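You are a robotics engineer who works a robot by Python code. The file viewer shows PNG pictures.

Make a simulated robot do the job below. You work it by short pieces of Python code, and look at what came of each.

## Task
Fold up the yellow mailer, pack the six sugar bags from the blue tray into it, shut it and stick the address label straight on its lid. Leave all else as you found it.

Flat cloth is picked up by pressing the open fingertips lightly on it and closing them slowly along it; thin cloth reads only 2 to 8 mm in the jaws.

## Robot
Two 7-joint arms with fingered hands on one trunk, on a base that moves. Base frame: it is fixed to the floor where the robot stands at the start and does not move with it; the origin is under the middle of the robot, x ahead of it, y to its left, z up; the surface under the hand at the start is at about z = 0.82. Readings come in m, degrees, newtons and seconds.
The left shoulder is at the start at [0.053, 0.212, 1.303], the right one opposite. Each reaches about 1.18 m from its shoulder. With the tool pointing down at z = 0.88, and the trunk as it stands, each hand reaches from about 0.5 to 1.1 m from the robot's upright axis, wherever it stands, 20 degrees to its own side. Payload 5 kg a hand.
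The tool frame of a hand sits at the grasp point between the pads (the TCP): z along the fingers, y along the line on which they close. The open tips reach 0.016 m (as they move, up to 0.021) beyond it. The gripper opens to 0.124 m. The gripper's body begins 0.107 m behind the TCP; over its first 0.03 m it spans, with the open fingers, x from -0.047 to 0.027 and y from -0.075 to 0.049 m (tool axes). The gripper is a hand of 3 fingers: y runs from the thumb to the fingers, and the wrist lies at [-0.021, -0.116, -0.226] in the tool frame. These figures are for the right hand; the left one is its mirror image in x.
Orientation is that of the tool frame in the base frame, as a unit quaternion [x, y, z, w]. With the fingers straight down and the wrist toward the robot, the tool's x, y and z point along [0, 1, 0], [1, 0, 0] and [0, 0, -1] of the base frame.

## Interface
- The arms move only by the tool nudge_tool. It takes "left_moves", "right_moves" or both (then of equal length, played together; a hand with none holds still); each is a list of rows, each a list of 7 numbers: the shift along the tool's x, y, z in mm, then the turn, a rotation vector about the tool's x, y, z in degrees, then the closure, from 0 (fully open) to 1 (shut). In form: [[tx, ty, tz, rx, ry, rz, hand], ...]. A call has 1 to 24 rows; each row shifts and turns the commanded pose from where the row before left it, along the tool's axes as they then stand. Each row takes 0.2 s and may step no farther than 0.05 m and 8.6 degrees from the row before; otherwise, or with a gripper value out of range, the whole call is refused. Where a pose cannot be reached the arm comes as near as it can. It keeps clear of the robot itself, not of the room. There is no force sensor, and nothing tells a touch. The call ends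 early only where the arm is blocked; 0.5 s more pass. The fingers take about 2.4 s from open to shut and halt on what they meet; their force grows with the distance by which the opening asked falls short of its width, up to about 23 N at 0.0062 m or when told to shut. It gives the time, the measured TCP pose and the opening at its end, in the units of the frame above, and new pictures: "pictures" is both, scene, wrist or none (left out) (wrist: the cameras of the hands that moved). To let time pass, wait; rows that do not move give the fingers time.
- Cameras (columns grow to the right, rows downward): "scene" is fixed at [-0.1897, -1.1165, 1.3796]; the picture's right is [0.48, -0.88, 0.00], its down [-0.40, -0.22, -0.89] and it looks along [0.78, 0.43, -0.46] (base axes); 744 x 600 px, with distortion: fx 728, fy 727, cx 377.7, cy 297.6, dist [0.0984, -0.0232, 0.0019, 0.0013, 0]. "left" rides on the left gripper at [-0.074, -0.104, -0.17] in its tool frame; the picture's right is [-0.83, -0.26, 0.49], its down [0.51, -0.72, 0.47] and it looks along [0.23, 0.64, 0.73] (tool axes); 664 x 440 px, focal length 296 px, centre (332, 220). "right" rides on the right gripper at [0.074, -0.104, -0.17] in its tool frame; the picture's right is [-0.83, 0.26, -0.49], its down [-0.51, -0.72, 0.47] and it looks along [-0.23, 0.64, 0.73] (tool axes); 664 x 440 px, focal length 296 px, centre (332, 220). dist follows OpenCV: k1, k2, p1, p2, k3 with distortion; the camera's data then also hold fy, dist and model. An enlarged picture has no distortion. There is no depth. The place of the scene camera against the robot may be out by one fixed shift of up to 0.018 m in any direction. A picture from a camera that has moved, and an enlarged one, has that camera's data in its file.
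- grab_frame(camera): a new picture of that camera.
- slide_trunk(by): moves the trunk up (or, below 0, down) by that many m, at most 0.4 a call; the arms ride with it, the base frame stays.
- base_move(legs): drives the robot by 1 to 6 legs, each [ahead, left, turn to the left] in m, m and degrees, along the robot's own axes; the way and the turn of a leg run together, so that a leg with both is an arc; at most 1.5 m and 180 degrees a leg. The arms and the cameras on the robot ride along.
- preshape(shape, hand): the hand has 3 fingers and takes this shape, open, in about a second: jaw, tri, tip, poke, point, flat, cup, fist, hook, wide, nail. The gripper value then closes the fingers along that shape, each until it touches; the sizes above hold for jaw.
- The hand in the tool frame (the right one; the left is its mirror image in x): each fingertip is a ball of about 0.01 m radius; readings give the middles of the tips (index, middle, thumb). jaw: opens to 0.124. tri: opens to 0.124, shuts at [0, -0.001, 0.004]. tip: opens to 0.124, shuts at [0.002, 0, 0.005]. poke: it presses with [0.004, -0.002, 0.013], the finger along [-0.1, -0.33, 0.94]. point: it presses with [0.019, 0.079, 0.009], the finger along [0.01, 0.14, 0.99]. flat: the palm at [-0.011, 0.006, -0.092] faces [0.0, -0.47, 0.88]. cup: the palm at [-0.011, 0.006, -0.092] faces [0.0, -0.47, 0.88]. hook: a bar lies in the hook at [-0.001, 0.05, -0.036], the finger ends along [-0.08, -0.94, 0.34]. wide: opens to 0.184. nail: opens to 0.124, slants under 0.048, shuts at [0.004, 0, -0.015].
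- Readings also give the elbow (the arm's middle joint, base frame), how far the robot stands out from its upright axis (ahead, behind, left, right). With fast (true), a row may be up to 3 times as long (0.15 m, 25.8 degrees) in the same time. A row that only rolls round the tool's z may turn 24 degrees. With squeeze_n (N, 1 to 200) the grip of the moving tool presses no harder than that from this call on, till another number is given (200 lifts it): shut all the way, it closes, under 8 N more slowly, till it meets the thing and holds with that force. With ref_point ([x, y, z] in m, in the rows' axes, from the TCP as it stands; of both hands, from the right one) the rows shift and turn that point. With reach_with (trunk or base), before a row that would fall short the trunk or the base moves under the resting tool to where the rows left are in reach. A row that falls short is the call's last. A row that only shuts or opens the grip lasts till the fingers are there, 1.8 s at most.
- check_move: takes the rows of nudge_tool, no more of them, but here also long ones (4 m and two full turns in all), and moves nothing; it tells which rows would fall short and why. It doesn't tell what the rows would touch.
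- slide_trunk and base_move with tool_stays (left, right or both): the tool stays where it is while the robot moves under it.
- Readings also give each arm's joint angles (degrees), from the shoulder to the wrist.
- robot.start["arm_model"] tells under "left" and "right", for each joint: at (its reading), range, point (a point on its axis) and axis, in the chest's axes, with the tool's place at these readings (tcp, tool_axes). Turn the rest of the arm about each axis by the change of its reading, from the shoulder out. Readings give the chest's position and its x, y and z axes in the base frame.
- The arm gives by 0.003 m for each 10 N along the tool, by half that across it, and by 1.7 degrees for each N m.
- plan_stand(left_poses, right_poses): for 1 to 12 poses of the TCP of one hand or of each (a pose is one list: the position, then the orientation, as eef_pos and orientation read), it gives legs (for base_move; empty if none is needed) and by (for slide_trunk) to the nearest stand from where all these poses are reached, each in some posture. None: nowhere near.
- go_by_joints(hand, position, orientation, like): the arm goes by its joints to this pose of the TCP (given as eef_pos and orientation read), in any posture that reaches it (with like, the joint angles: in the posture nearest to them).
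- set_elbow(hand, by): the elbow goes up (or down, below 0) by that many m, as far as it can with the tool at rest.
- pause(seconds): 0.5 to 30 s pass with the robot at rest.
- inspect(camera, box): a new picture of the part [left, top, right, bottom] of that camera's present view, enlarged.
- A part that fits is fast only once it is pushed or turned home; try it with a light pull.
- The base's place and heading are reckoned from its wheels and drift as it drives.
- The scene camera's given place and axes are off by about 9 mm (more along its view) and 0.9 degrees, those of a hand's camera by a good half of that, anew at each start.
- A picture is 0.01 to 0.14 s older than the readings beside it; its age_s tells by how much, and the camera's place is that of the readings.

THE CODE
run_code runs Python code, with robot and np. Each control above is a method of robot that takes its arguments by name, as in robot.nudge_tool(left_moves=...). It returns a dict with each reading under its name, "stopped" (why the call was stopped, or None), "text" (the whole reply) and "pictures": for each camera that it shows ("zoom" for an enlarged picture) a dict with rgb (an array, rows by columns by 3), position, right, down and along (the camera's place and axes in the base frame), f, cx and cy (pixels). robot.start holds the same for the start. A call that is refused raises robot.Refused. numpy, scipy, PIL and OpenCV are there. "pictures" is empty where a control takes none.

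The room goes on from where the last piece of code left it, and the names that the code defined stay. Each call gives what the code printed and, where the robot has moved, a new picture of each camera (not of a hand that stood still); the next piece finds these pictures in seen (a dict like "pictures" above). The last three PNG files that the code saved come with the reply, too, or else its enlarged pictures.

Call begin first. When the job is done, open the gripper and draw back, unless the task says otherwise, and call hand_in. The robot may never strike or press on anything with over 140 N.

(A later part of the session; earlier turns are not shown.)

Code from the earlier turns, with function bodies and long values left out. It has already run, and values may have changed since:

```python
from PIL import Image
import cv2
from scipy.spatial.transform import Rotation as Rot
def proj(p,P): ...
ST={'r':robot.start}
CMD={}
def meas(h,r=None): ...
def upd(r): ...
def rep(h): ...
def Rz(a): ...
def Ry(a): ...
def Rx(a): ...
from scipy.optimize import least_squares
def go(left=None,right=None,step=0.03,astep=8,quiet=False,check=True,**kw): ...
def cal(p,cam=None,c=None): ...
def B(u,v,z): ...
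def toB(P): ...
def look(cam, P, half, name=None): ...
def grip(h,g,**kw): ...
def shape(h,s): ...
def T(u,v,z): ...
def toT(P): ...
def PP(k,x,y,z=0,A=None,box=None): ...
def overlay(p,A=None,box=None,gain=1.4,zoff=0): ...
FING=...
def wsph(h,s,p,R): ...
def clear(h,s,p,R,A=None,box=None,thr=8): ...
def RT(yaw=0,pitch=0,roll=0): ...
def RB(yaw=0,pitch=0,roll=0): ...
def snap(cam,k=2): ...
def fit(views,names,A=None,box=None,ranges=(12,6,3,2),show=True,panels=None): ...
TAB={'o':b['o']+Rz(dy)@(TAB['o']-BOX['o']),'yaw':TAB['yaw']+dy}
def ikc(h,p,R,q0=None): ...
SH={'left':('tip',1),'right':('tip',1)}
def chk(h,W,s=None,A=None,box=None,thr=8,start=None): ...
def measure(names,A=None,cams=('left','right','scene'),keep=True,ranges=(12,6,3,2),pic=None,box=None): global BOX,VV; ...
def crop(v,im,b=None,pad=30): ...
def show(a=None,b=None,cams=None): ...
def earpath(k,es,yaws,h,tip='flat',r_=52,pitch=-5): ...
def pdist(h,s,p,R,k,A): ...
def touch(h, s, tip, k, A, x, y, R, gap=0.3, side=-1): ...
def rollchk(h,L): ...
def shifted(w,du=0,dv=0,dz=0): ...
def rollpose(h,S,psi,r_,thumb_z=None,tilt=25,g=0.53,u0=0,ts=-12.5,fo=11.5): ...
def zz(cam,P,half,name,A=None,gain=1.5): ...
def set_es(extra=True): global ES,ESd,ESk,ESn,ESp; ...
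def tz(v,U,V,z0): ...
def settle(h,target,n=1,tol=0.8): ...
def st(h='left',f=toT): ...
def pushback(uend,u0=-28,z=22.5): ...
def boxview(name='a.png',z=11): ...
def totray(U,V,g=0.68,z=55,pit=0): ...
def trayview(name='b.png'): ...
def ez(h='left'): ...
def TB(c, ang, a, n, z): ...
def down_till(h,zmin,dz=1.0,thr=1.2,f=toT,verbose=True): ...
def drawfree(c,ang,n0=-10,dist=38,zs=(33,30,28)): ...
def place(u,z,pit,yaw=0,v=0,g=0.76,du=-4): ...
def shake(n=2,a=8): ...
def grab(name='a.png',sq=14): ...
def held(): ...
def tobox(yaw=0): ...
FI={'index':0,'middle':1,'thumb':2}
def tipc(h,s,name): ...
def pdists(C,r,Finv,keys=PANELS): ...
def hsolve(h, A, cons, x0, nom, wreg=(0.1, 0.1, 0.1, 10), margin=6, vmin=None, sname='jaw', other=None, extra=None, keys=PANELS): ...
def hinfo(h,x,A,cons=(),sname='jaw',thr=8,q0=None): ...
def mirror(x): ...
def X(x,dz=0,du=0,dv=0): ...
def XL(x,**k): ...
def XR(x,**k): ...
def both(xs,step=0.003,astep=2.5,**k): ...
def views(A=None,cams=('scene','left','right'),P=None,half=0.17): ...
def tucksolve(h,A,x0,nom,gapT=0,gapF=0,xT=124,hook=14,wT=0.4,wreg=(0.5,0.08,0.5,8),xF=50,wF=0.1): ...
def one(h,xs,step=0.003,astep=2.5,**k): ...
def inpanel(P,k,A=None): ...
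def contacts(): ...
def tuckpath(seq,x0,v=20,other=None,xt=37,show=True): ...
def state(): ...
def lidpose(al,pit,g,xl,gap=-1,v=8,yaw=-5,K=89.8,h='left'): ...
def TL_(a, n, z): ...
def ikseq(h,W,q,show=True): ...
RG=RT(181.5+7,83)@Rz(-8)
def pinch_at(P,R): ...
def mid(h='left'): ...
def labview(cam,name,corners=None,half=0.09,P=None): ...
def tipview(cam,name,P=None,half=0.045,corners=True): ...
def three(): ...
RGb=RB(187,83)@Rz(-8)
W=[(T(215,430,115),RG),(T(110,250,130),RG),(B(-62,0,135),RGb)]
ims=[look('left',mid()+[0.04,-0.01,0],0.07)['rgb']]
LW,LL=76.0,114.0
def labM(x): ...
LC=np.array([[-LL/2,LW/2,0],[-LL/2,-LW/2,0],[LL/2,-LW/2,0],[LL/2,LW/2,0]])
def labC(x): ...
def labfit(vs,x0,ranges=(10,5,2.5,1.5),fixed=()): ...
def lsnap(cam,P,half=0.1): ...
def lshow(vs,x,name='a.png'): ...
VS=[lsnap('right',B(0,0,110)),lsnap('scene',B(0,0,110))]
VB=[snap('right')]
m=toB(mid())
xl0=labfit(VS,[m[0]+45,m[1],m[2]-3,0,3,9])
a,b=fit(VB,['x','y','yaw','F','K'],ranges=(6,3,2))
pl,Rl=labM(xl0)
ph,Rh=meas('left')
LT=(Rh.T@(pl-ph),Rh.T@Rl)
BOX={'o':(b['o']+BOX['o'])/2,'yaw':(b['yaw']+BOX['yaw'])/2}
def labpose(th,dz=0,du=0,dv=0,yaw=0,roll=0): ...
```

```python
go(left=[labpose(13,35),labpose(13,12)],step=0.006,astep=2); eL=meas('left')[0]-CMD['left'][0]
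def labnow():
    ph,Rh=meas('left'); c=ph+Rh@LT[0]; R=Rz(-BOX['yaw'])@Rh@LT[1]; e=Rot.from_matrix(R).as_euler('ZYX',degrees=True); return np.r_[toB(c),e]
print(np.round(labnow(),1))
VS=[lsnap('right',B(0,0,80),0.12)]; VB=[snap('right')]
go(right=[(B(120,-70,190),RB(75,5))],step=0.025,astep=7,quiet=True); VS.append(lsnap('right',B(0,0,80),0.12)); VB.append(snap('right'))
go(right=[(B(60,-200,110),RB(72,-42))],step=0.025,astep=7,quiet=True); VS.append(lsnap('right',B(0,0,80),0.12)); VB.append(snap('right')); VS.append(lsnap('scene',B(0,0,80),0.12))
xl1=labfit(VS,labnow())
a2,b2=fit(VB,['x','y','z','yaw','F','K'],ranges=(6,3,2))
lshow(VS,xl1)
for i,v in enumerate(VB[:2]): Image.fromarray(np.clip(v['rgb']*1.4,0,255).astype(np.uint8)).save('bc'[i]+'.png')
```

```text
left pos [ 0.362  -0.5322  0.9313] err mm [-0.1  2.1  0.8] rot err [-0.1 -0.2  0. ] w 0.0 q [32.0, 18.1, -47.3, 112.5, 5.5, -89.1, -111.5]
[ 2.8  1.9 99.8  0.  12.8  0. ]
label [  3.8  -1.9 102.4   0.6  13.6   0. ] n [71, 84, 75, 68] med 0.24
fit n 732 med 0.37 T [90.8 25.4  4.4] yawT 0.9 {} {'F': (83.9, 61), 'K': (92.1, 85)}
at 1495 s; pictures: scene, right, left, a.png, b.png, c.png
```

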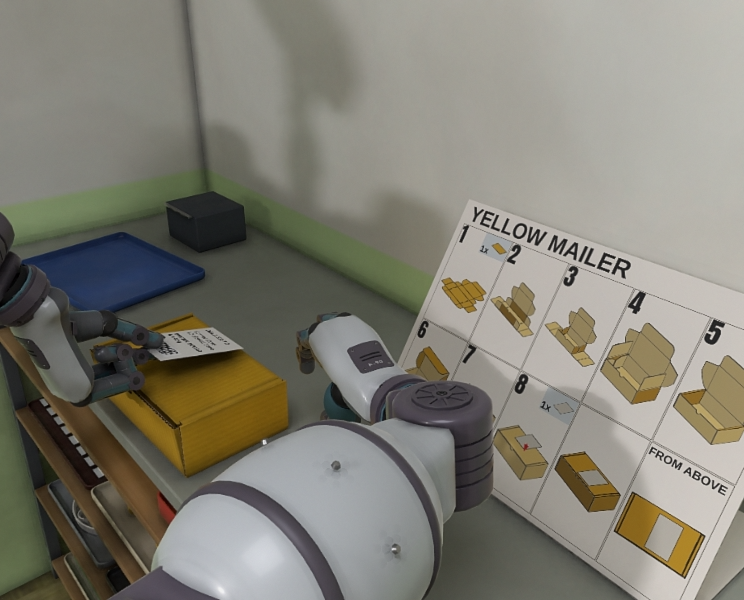

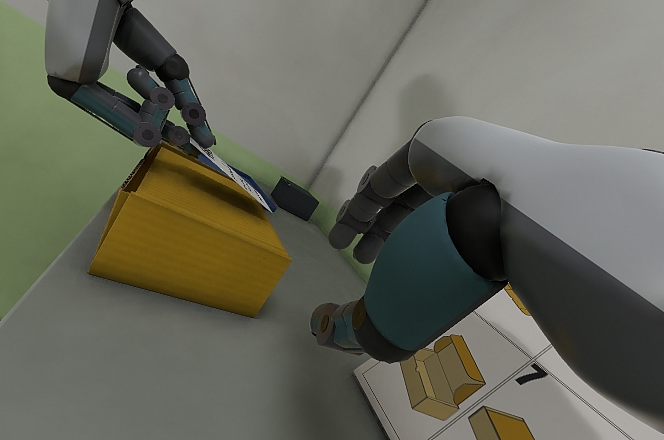

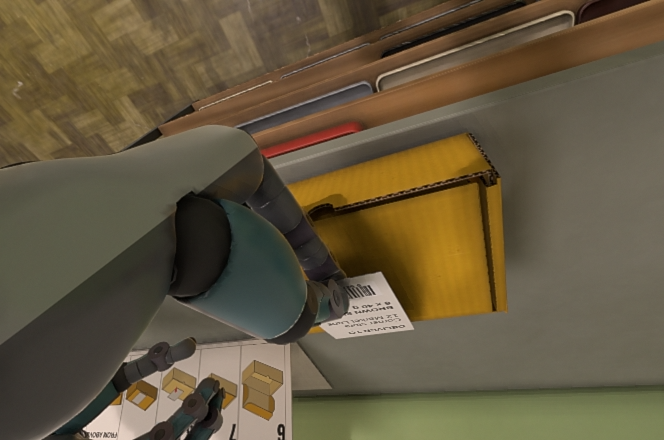

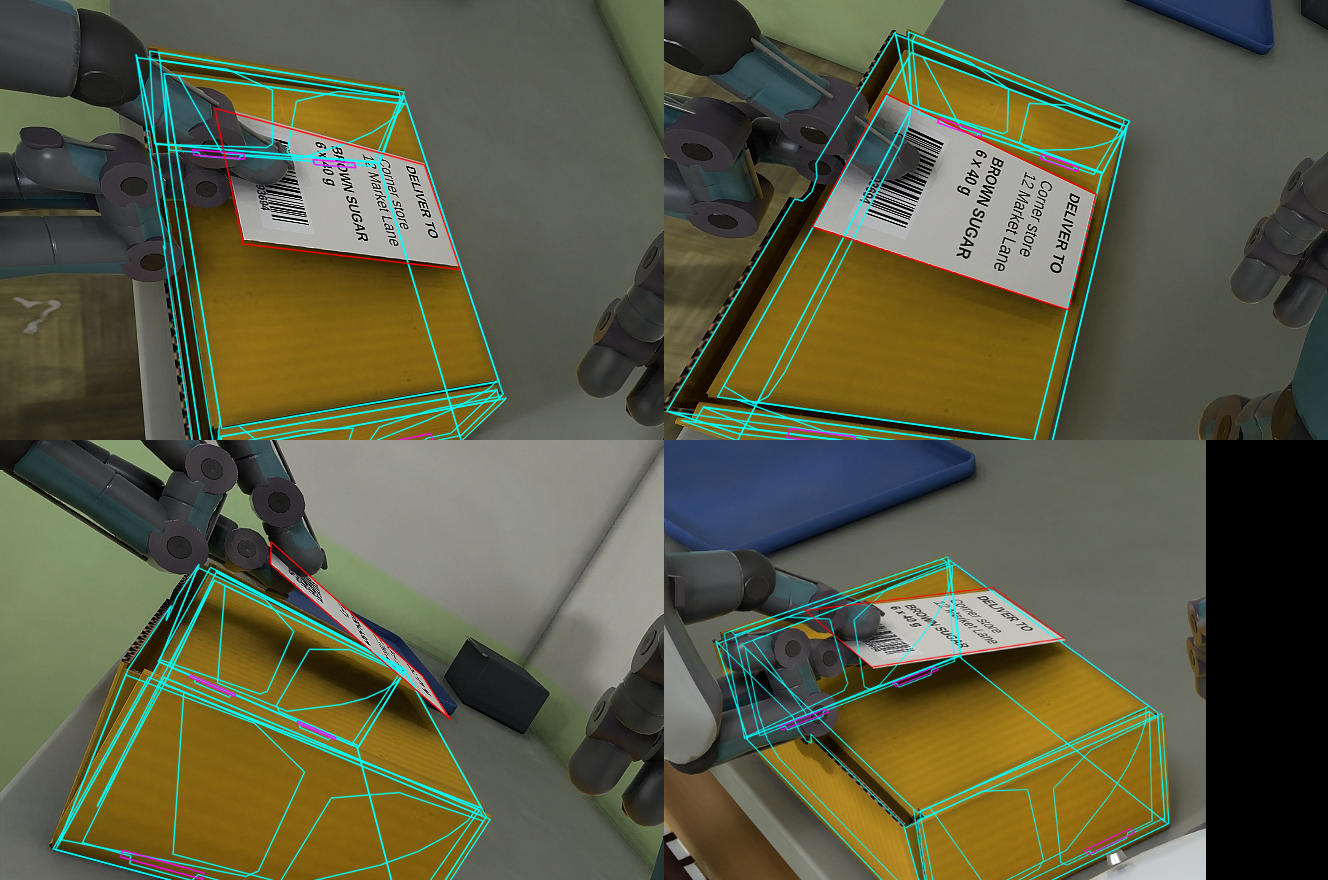

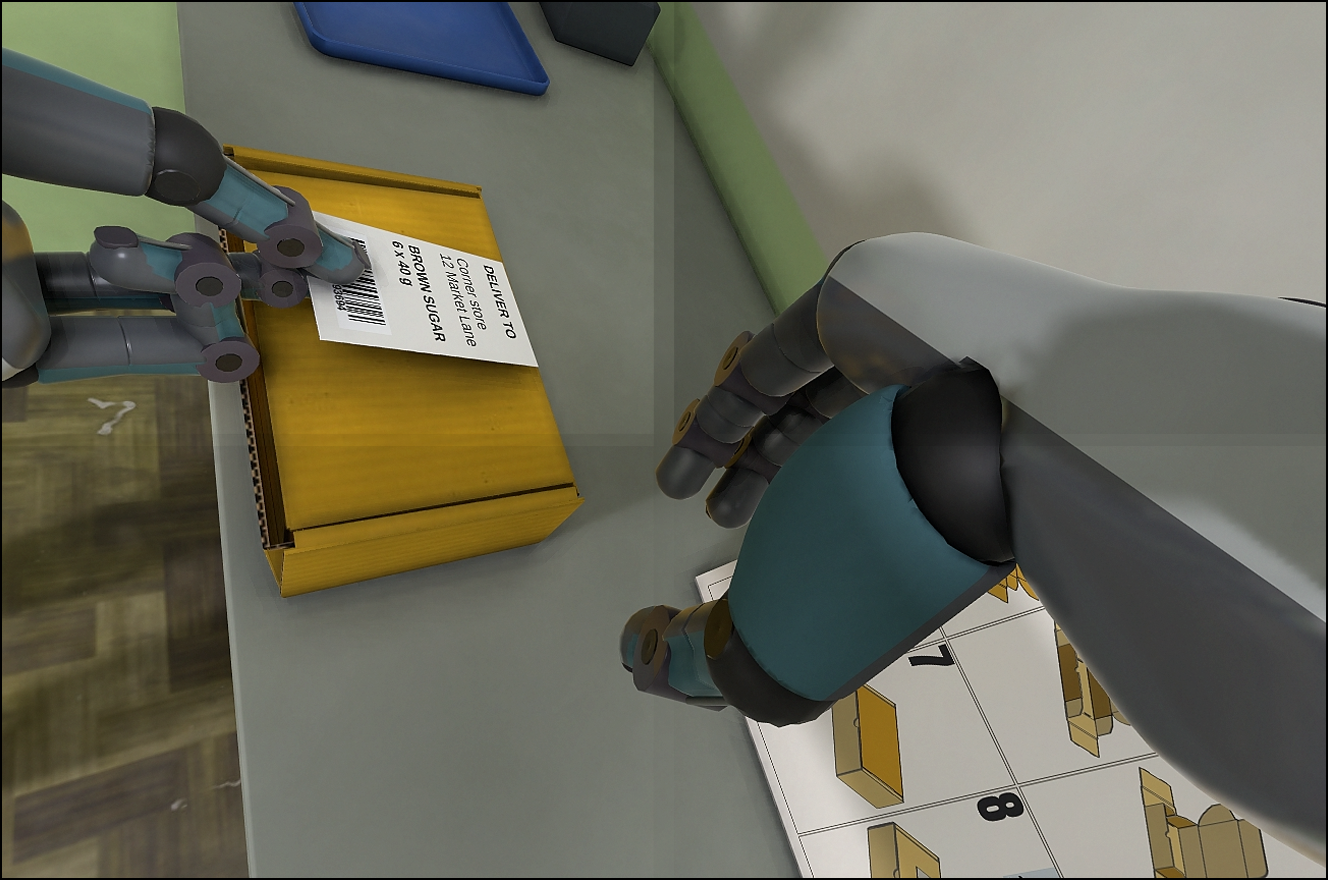

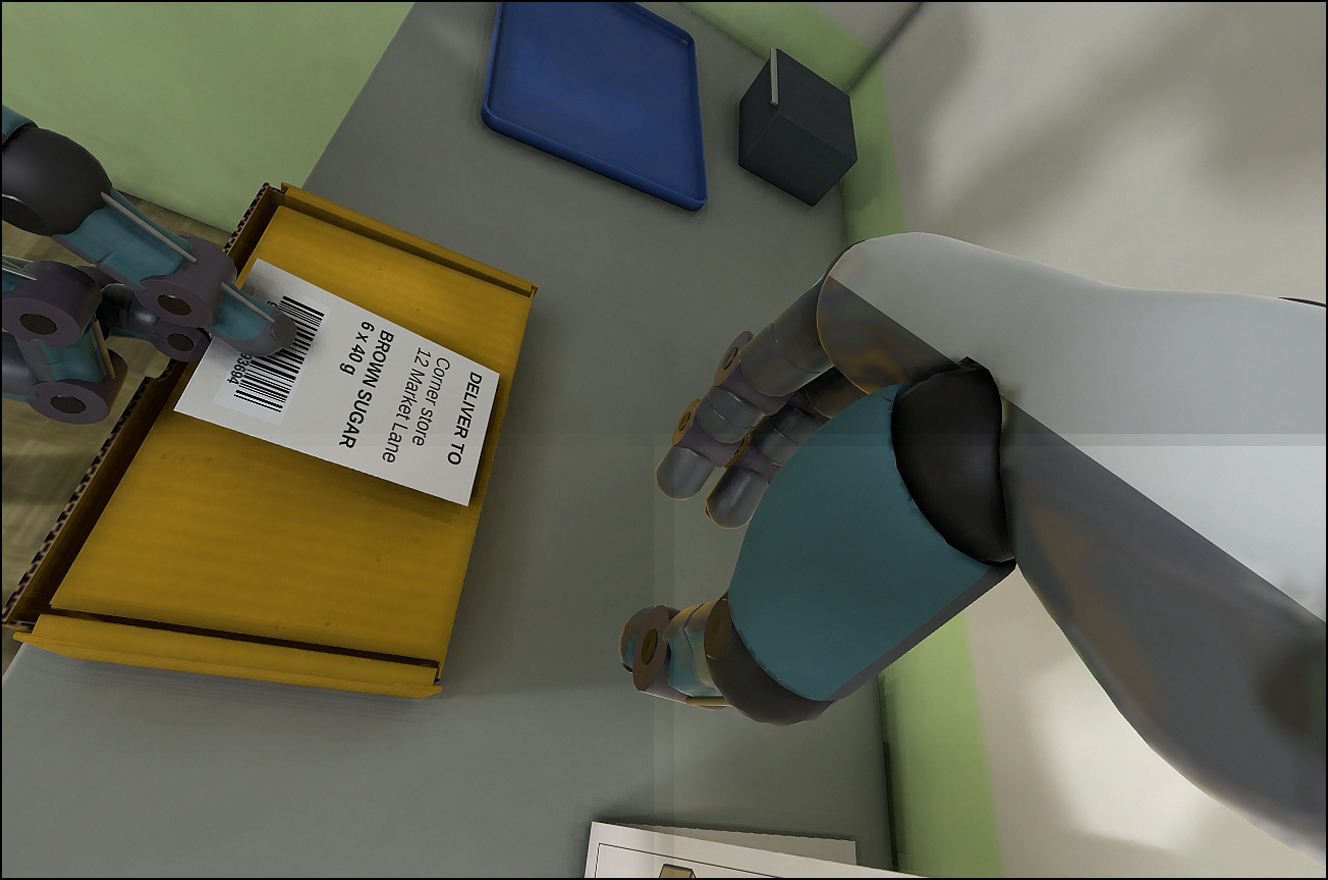

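```python
st('left',toB); st('right',toB); print(labnow())
ims=[robot.grab_frame(camera=c)['pictures'][c]['rgb'] for c in ('scene','left','right')]
Image.fromarray(ims[0]).save('a.png'); Image.fromarray(np.hstack(ims[1:])).save('b.png')
z=look('scene',B(0,0,70),0.16,'c.png')
print(FI)
```

```text
left [-43.7  -3.5 111.6] err [0.3 1.3 0.6] w 0.0 [[-41.4, 0.9, 104.6], [-107.0, -24.6, 140.1], [-37.3, 0.4, 121.0]]
right [  62.  -202.9  108.8] err [ 0.9 -3.4 -1.2] w 44.9 [[62.0, -174.6, 125.5], [85.5, -182.1, 126.7], [55.6, -224.5, 84.9]]
[ 3.4398  1.3284 99.5842  0.0038 12.81    0.0115]
{'index': 0, 'middle': 1, 'thumb': 2}
at 1495 s; pictures: a.png, b.png, c.png
```

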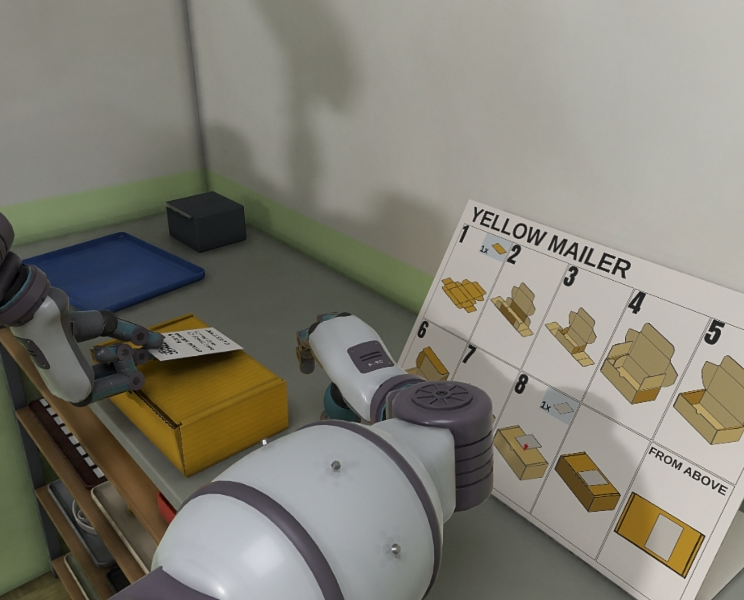

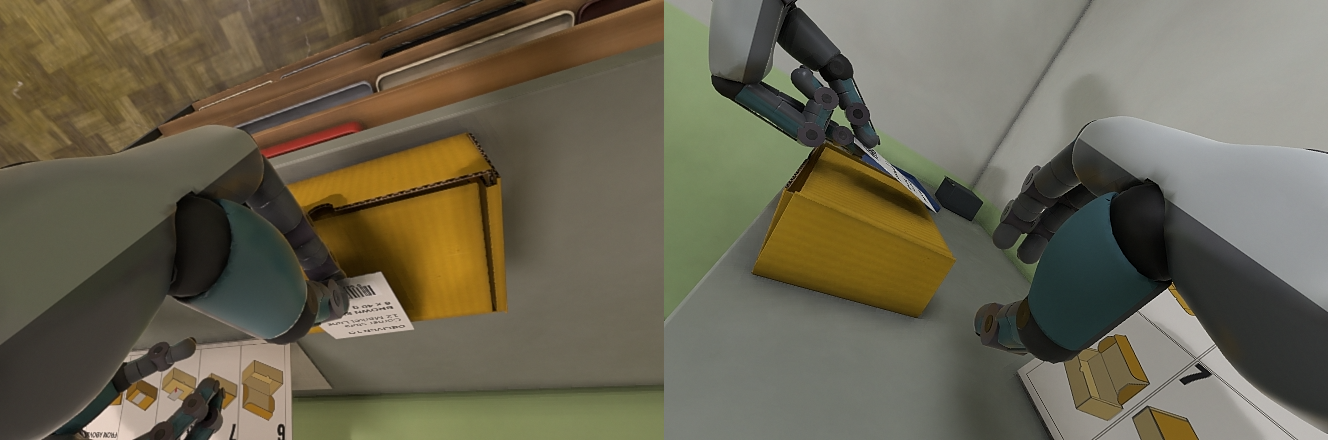

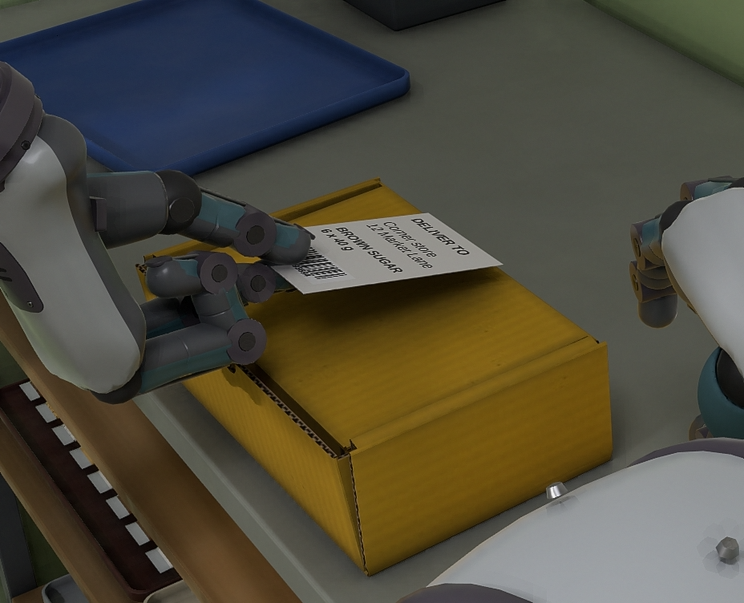

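```python
def lp(th,dz,du=-2,dv=0,yaw=-0.5,roll=0):
    p,R=labpose(th,dz,du,dv,yaw,roll); return (p-np.array([0,1.3,0.6])/1000,R)
chk('left',[lp(13,3),lp(13,0),lp(13,-1.5)])
go(left=[(*lp(13,7),1.0),(*lp(13,3),1.0)],step=0.004,quiet=True)
st('left',toB); print(labnow())
vs=[lsnap('right',B(0,0,80),0.11),lsnap('scene',B(0,0,80),0.11)]
x=labfit(vs,labnow()); lshow(vs,x)
Image.fromarray(vs[0]['rgb']).save('b.png')
```

```text
0 {'F': (6.0, 'middle0')} hh 177 ik ok [31, 18, -48, 112, 5, -88, -112] [-379, 338, 146]
1 {'F': (3.3, 'middle0')} hh 177 ik ok [31, 18, -48, 112, 5, -87, -112] [-380, 338, 146]
2 {'F': (2.0, 'middle0')} hh 177 ik ok [31, 18, -48, 111, 5, -87, -112] [-381, 338, 145]
left [-45.2  -4.1 101.8] err [0.3 1.  0.4] w 0.0 [[-42.8, 0.3, 94.8], [-108.7, -24.5, 130.2], [-38.8, -0.3, 111.2]]
[ 2.0008  0.2223 89.7983 -0.643  12.7879 -0.0384]
label [ 0.9 -7.7 94.8  0.7 13.9  0.1] n [71, 74] med 0.07
at 1496 s; pictures: scene, left, a.png, b.png
```

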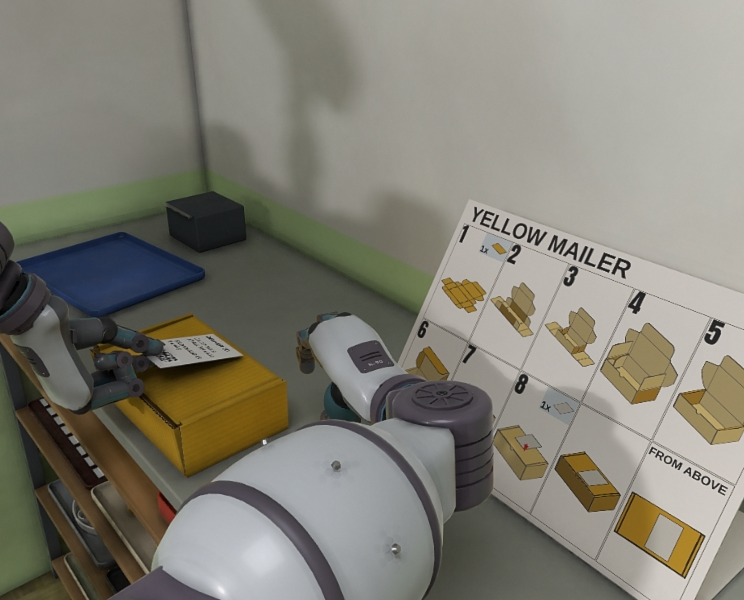

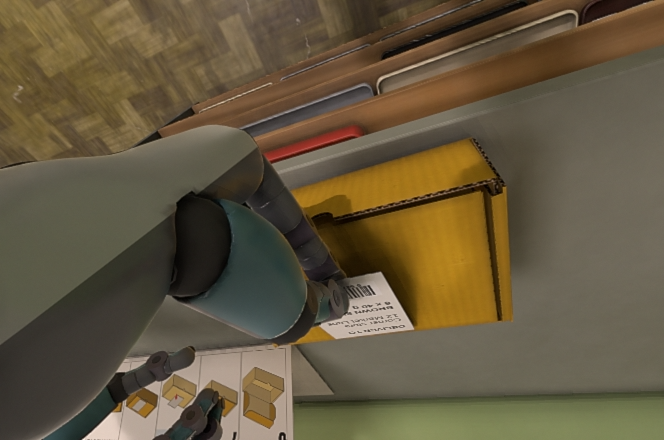

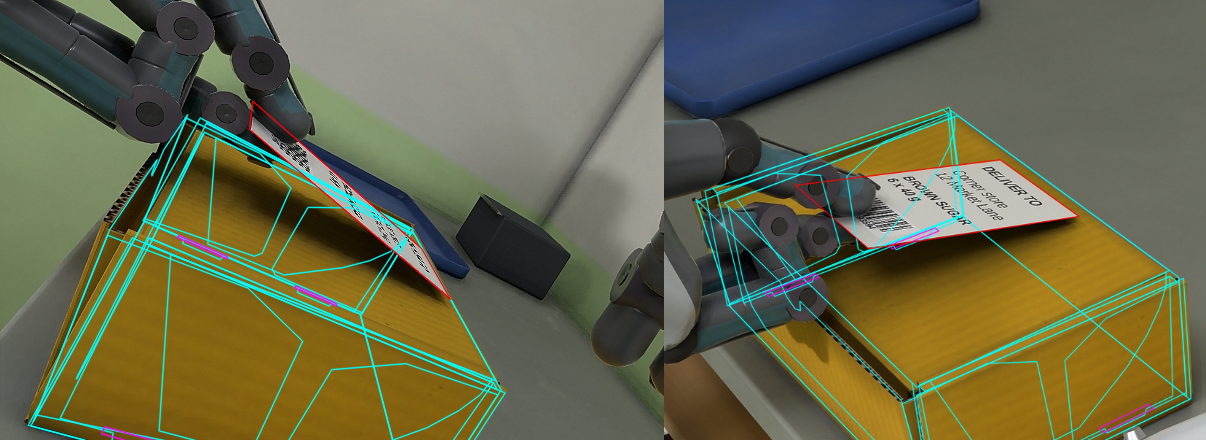

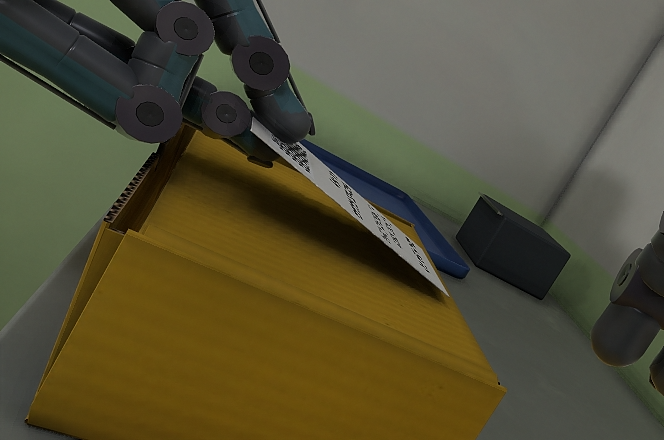

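```python
W=[(B(80,-170,170),RB(73,-20)),(B(120,-70,190),RB(75,5))]
chk('right',W)
go(right=[(*w,0.65) for w in W],quiet=True)
st('right',toB)
vs=[lsnap('right',B(0,0,80),0.13),lsnap('scene',B(0,0,80),0.11)]
x=labfit(vs[:1],labnow()); lshow(vs,x)
x=labfit(vs[:1],labnow(),fixed=(2,)); 
Image.fromarray(vs[0]['rgb']).save('b.png')
```

```text
0 {} hh 171 ik ok [62, 40, -56, 75, 110, -56, -63] [-263, -497, 351]
1 {} hh 155 ik ok [78, 25, -71, 65, 91, -67, -43] [-160, -381, 423]
right [121.8 -72.2 189.1] err [ 0.8 -2.7 -0.9] w 44.9 [[121.2, -40.5, 180.7], [145.2, -46.0, 181.3], [113.8, -104.2, 189.5]]
label [ 2.2 -1.5 92.4 -0.1 13.9 -0.3] n [85] med 0.01
label [ 1.7 -0.4 90.2 -0.6 12.4  0.5] n [84] med 0.06
at 1498 s; pictures: scene, right, a.png, b.png
```

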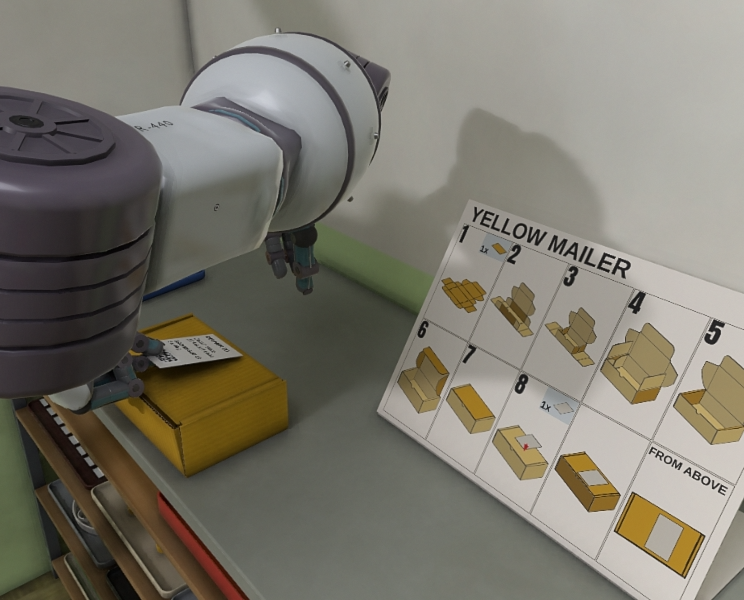

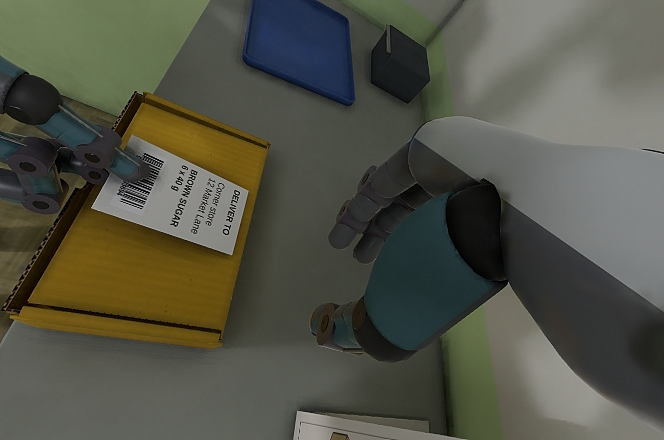

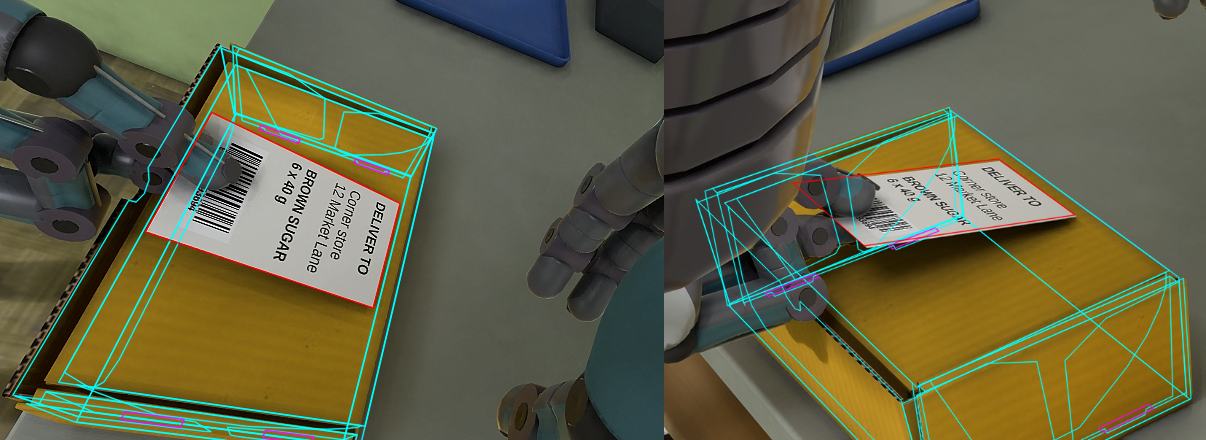

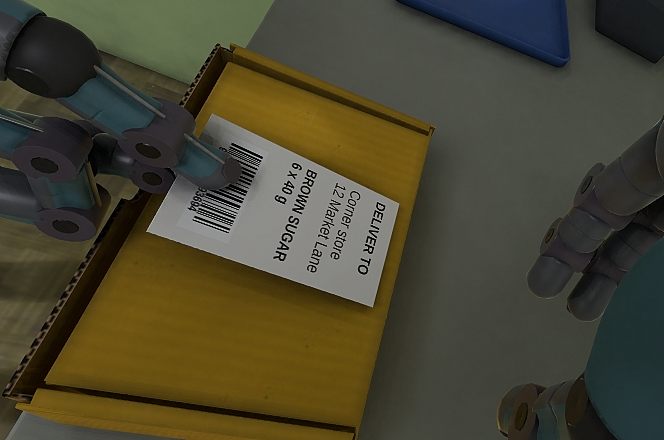

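```python
go(left=[(*lp(13,0),1.0)],step=0.003,quiet=True)
st('left',toB); print(labnow())
shape('right','tip'); grip('right',0.8); SH['right']=('tip',0.8)
print(np.round(np.array(ST['r']['right_fingertips'])*1000,1))
st('right',toB)
W=[(B(80,-20,140),RB(85,0)),(B(50,2,110),RB(88,0)),(B(50,2,90),RB(88,0))]
chk('right',W)
vs=[lsnap('right',B(0,0,80),0.13),lsnap('scene',B(30,0,80),0.07)]
x=labfit(vs[:1],labnow()); lshow(vs,x)
Image.fromarray(vs[1]['rgb']).save('b.png')
```

```text
left [-45.5  -3.8  99.8] err [0.1 1.4 1.4] w 0.0 [[-43.2, 0.6, 92.8], [-108.9, -24.4, 128.3], [-39.1, 0.1, 109.2]]
[ 1.6463  0.7143 87.7712 -0.413  12.8238 -0.0092]
[[  1.3  21.9   4.5]
 [-13.4  -4.3 -56.7]
 [ -0.7 -23.3   3.7]]
right [121.3 -72.2 189.4] err [ 0.4 -2.5 -0.6] w 25.4 [[125.6, -51.2, 182.9], [134.7, -74.9, 246.2], [115.8, -95.1, 187.8]]
0 {} hh 95 ik ok [75, 24, -74, 68, 98, -63, -53] [-168, -374, 396]
1 {} hh 64 ik ok [73, 24, -76, 71, 97, -61, -53] [-175, -372, 379]
2 {'L': (1.8, 'index2')} hh 64 ik ok [72, 24, -76, 69, 97, -60, -55] [-177, -368, 370]
label [ 3.2 -2.4 91.   0.  13.9  0. ] n [85] med 0.00
at 1503 s; pictures: scene, right, a.png, b.png
```

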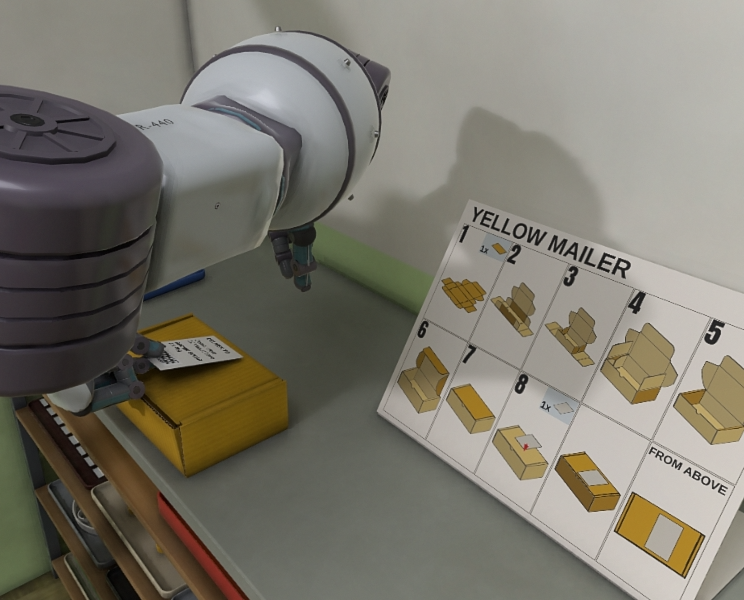

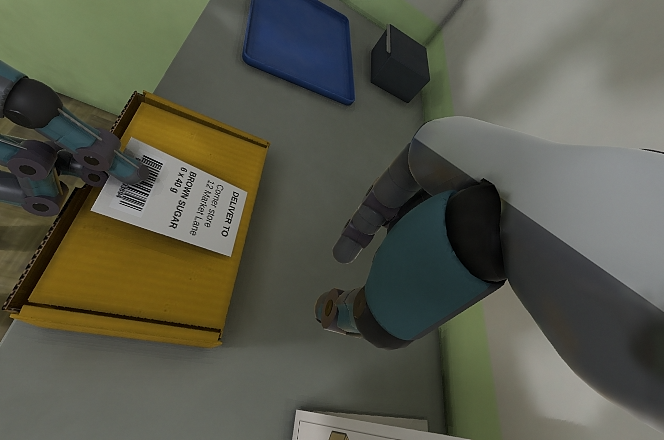

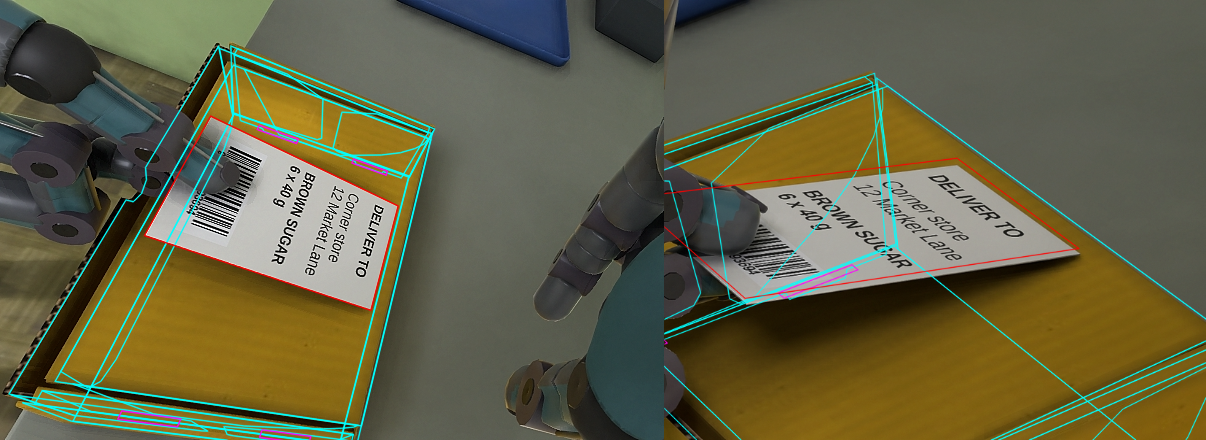

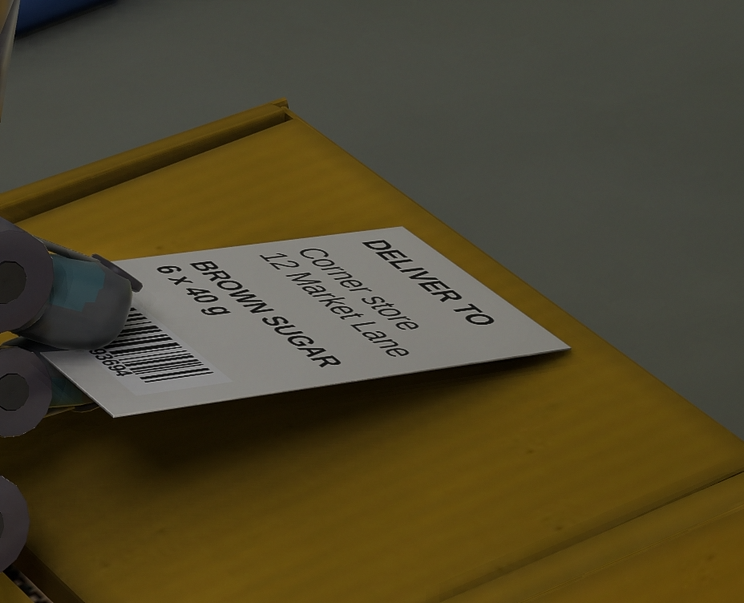

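```python
go(right=[(B(80,-20,140),RB(85,0),0.8),(B(49,2,110),RB(88,0),0.8)],quiet=True)
go(right=[(B(49,2,97),RB(88,0),0.8)],step=0.005,quiet=True)
st('right',toB)
z=look('right',B(40,0,80),0.08,'a.png'); z2=look('scene',B(30,0,80),0.08,'b.png')
```

```text
right [51.  -0.1 96.7] err [ 1.2 -2.7 -0.3] w 25.4 [[50.4, 21.9, 92.2], [64.6, -4.8, 153.3], [51.0, -23.4, 93.0]]
at 1506 s; pictures: scene, right, a.png, b.png
```

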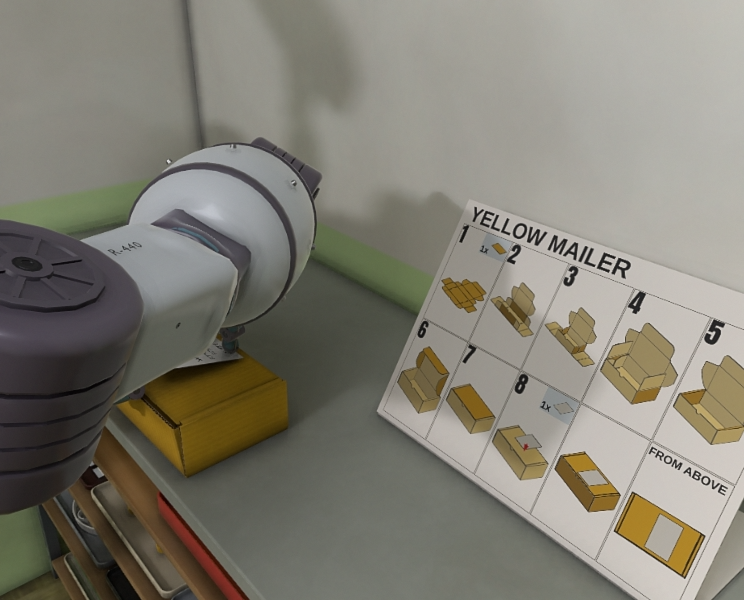

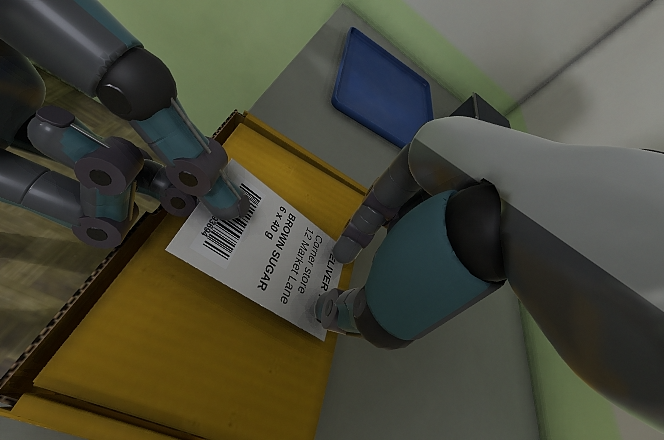

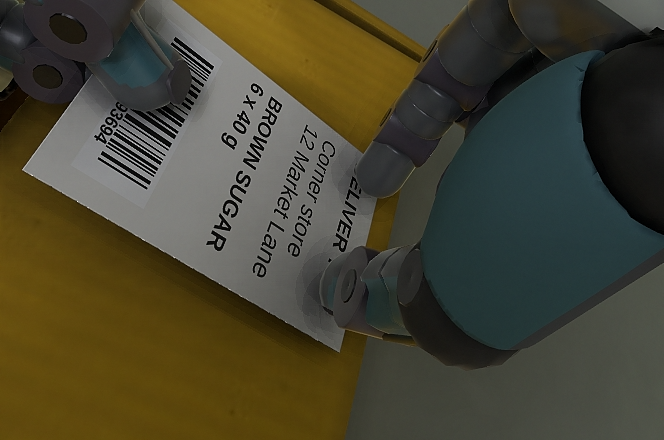

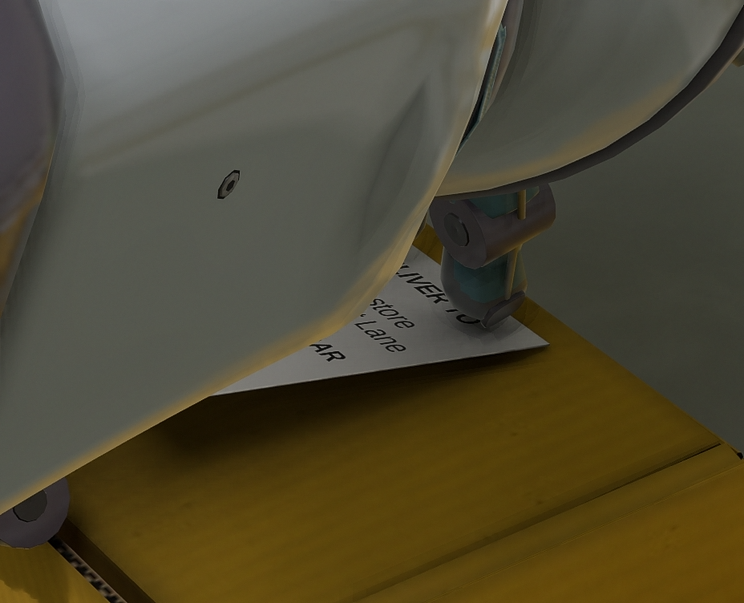

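```python
for z_ in (93,91,89,87.5):
    go(right=[(B(47,2,z_),RB(88,0),0.8)],step=0.003,quiet=True); st('right',toB)
st('left',toB)
z=lsnap('right',B(10,0,80),0.08); x=labfit([z],labnow()); Image.fromarray(z['rgb']).save('a.png'); z2=look('scene',B(30,0,80),0.06,'b.png')
```

```text
right [49.8 -1.4 94.9] err [ 1.4 -4.2  1.9] w 24.5 [[49.3, 20.5, 90.4], [63.1, -6.1, 151.6], [49.9, -24.0, 90.6]]
right [49.9 -1.2 94.9] err [ 1.5 -4.   3.9] w 25.4 [[49.3, 20.8, 90.4], [63.0, -6.0, 151.6], [48.8, -24.5, 91.4]]
right [50.1 -1.  94.8] err [ 1.8 -3.9  5.8] w 25.7 [[49.5, 21.0, 90.3], [63.3, -5.8, 151.5], [49.0, -24.3, 91.3]]
right [49.8 -1.2 94.6] err [ 1.4 -4.   7.1] w 26.8 [[49.1, 20.8, 90.2], [63.1, -6.1, 151.3], [48.7, -24.6, 91.1]]
left [-46.5  -4.2  98.8] err [-1.   1.4  0.4] w 0.0 [[-44.2, 0.2, 91.8], [-110.0, -24.7, 127.4], [-40.1, -0.3, 108.2]]
label [ 0.8 -3.3 88.4  0.1 13.5  0.2] n [64] med 0.00
at 1508 s; pictures: scene, a.png, b.png
```

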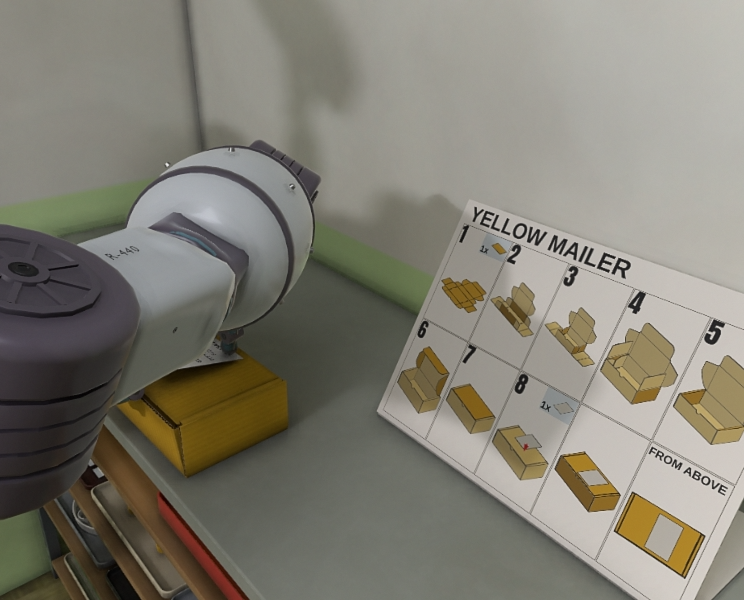

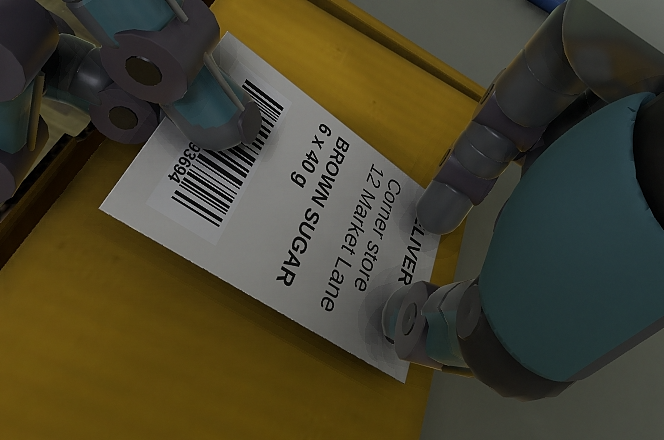

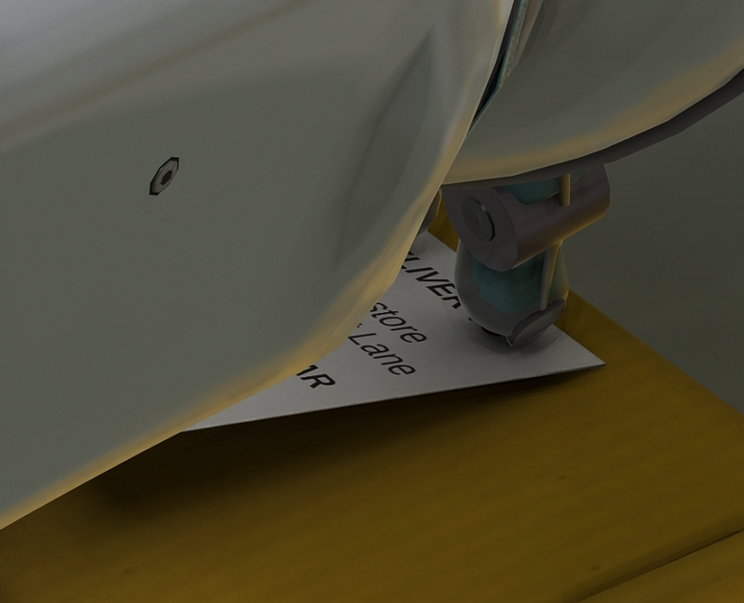

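```python
go(right=[(B(47,2,91),RB(88,0),0.8)],step=0.003,quiet=True); st('right',toB)
p,R=CMD['left']; d=lambda u,v,z:B(u,v,z)-B(0,0,0)
go(left=[(p+d(0,0,1.5),R,0.97),(p+d(0,0,3),R,0.93)],step=0.003,quiet=True,squeeze_n=200)
upd(robot.pause(seconds=0.5)); st('left',toB)
z=lsnap('right',B(0,0,80),0.09); x=labfit([z],[1,-3,88,0,13,0]); Image.fromarray(z['rgb']).save('a.png')
```

```text
right [49.8 -1.  94.9] err [ 1.5 -3.8  3.9] w 24.9 [[48.9, 19.5, 90.1], [63.2, -6.0, 151.5], [48.8, -24.3, 91.4]]
left [-44.9  -1.7 105.8] err [1.4 3.1 4.4] w 20.0 [[-47.4, -2.9, 90.9], [-94.4, -19.7, 131.8], [-37.9, 3.2, 118.8]]
label [ 0.  -3.  86.9  0.4 12.1  0.3] n [57] med 0.00
at 1511 s; pictures: scene, left, a.png
```

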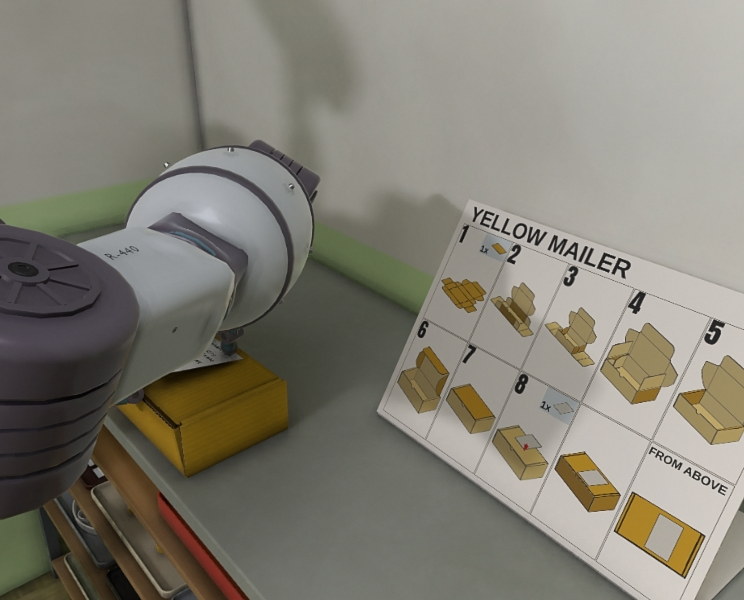

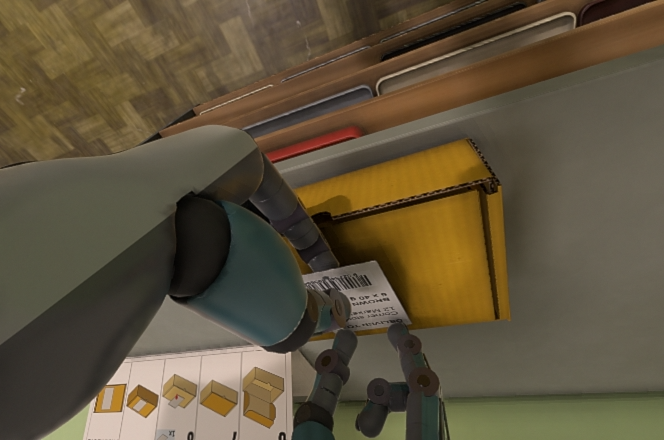

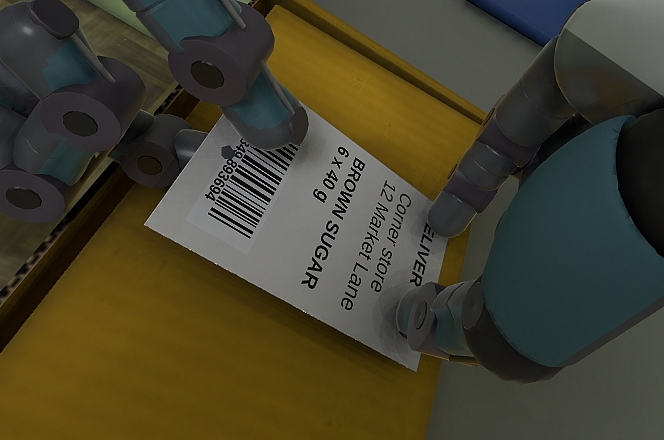

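```python
p,R=CMD['left']
go(left=[(p+d(0,0,3),R,0.93)],step=0.003,quiet=True); st('left',toB)
for k in (8,16,26):
    go(left=[(p+d(-k,0,4),R,0.93)],step=0.003,quiet=True); st('left',toB); st('right',toB)
z=lsnap('right',B(0,0,80),0.09); Image.fromarray(z['rgb']).save('a.png')
```

```text
left [-45.7  -3.4 105.4] err [0.1 1.8 1. ] w 10.2 [[-46.5, -6.2, 85.0], [-95.3, -21.5, 131.1], [-38.8, 1.5, 118.5]]
left [-54.6  -3.7 105.1] err [-0.9  1.9 -0.3] w 10.2 [[-54.6, -3.9, 89.9], [-104.2, -21.8, 130.8], [-46.3, 1.1, 118.9]]
right [49.8 -1.3 94.7] err [ 1.4 -4.1  3.7] w 24.3 [[48.9, 20.6, 90.0], [63.0, -6.2, 151.4], [49.3, -24.4, 90.9]]
left [-62.4  -3.3 106.9] err [-0.6  2.2  1.5] w 9.8 [[-62.4, -3.5, 91.7], [-112.0, -21.4, 132.7], [-54.1, 1.6, 120.7]]
right [49.7 -1.1 94. ] err [ 1.4 -3.9  3. ] w 25.1 [[48.8, 20.8, 89.3], [62.9, -6.0, 150.7], [49.2, -23.8, 90.4]]
left [-71.6  -2.7 106.8] err [0.4 2.4 1.4] w 9.0 [[-71.6, -2.9, 91.6], [-121.2, -20.9, 132.6], [-63.3, 1.2, 119.9]]
right [49.7  1.6 92. ] err [ 2.3 -1.4  1. ] w 24.1 [[48.7, 23.4, 87.3], [62.0, -3.3, 148.3], [48.8, -21.6, 88.6]]
at 1515 s; pictures: scene, left, a.png
```

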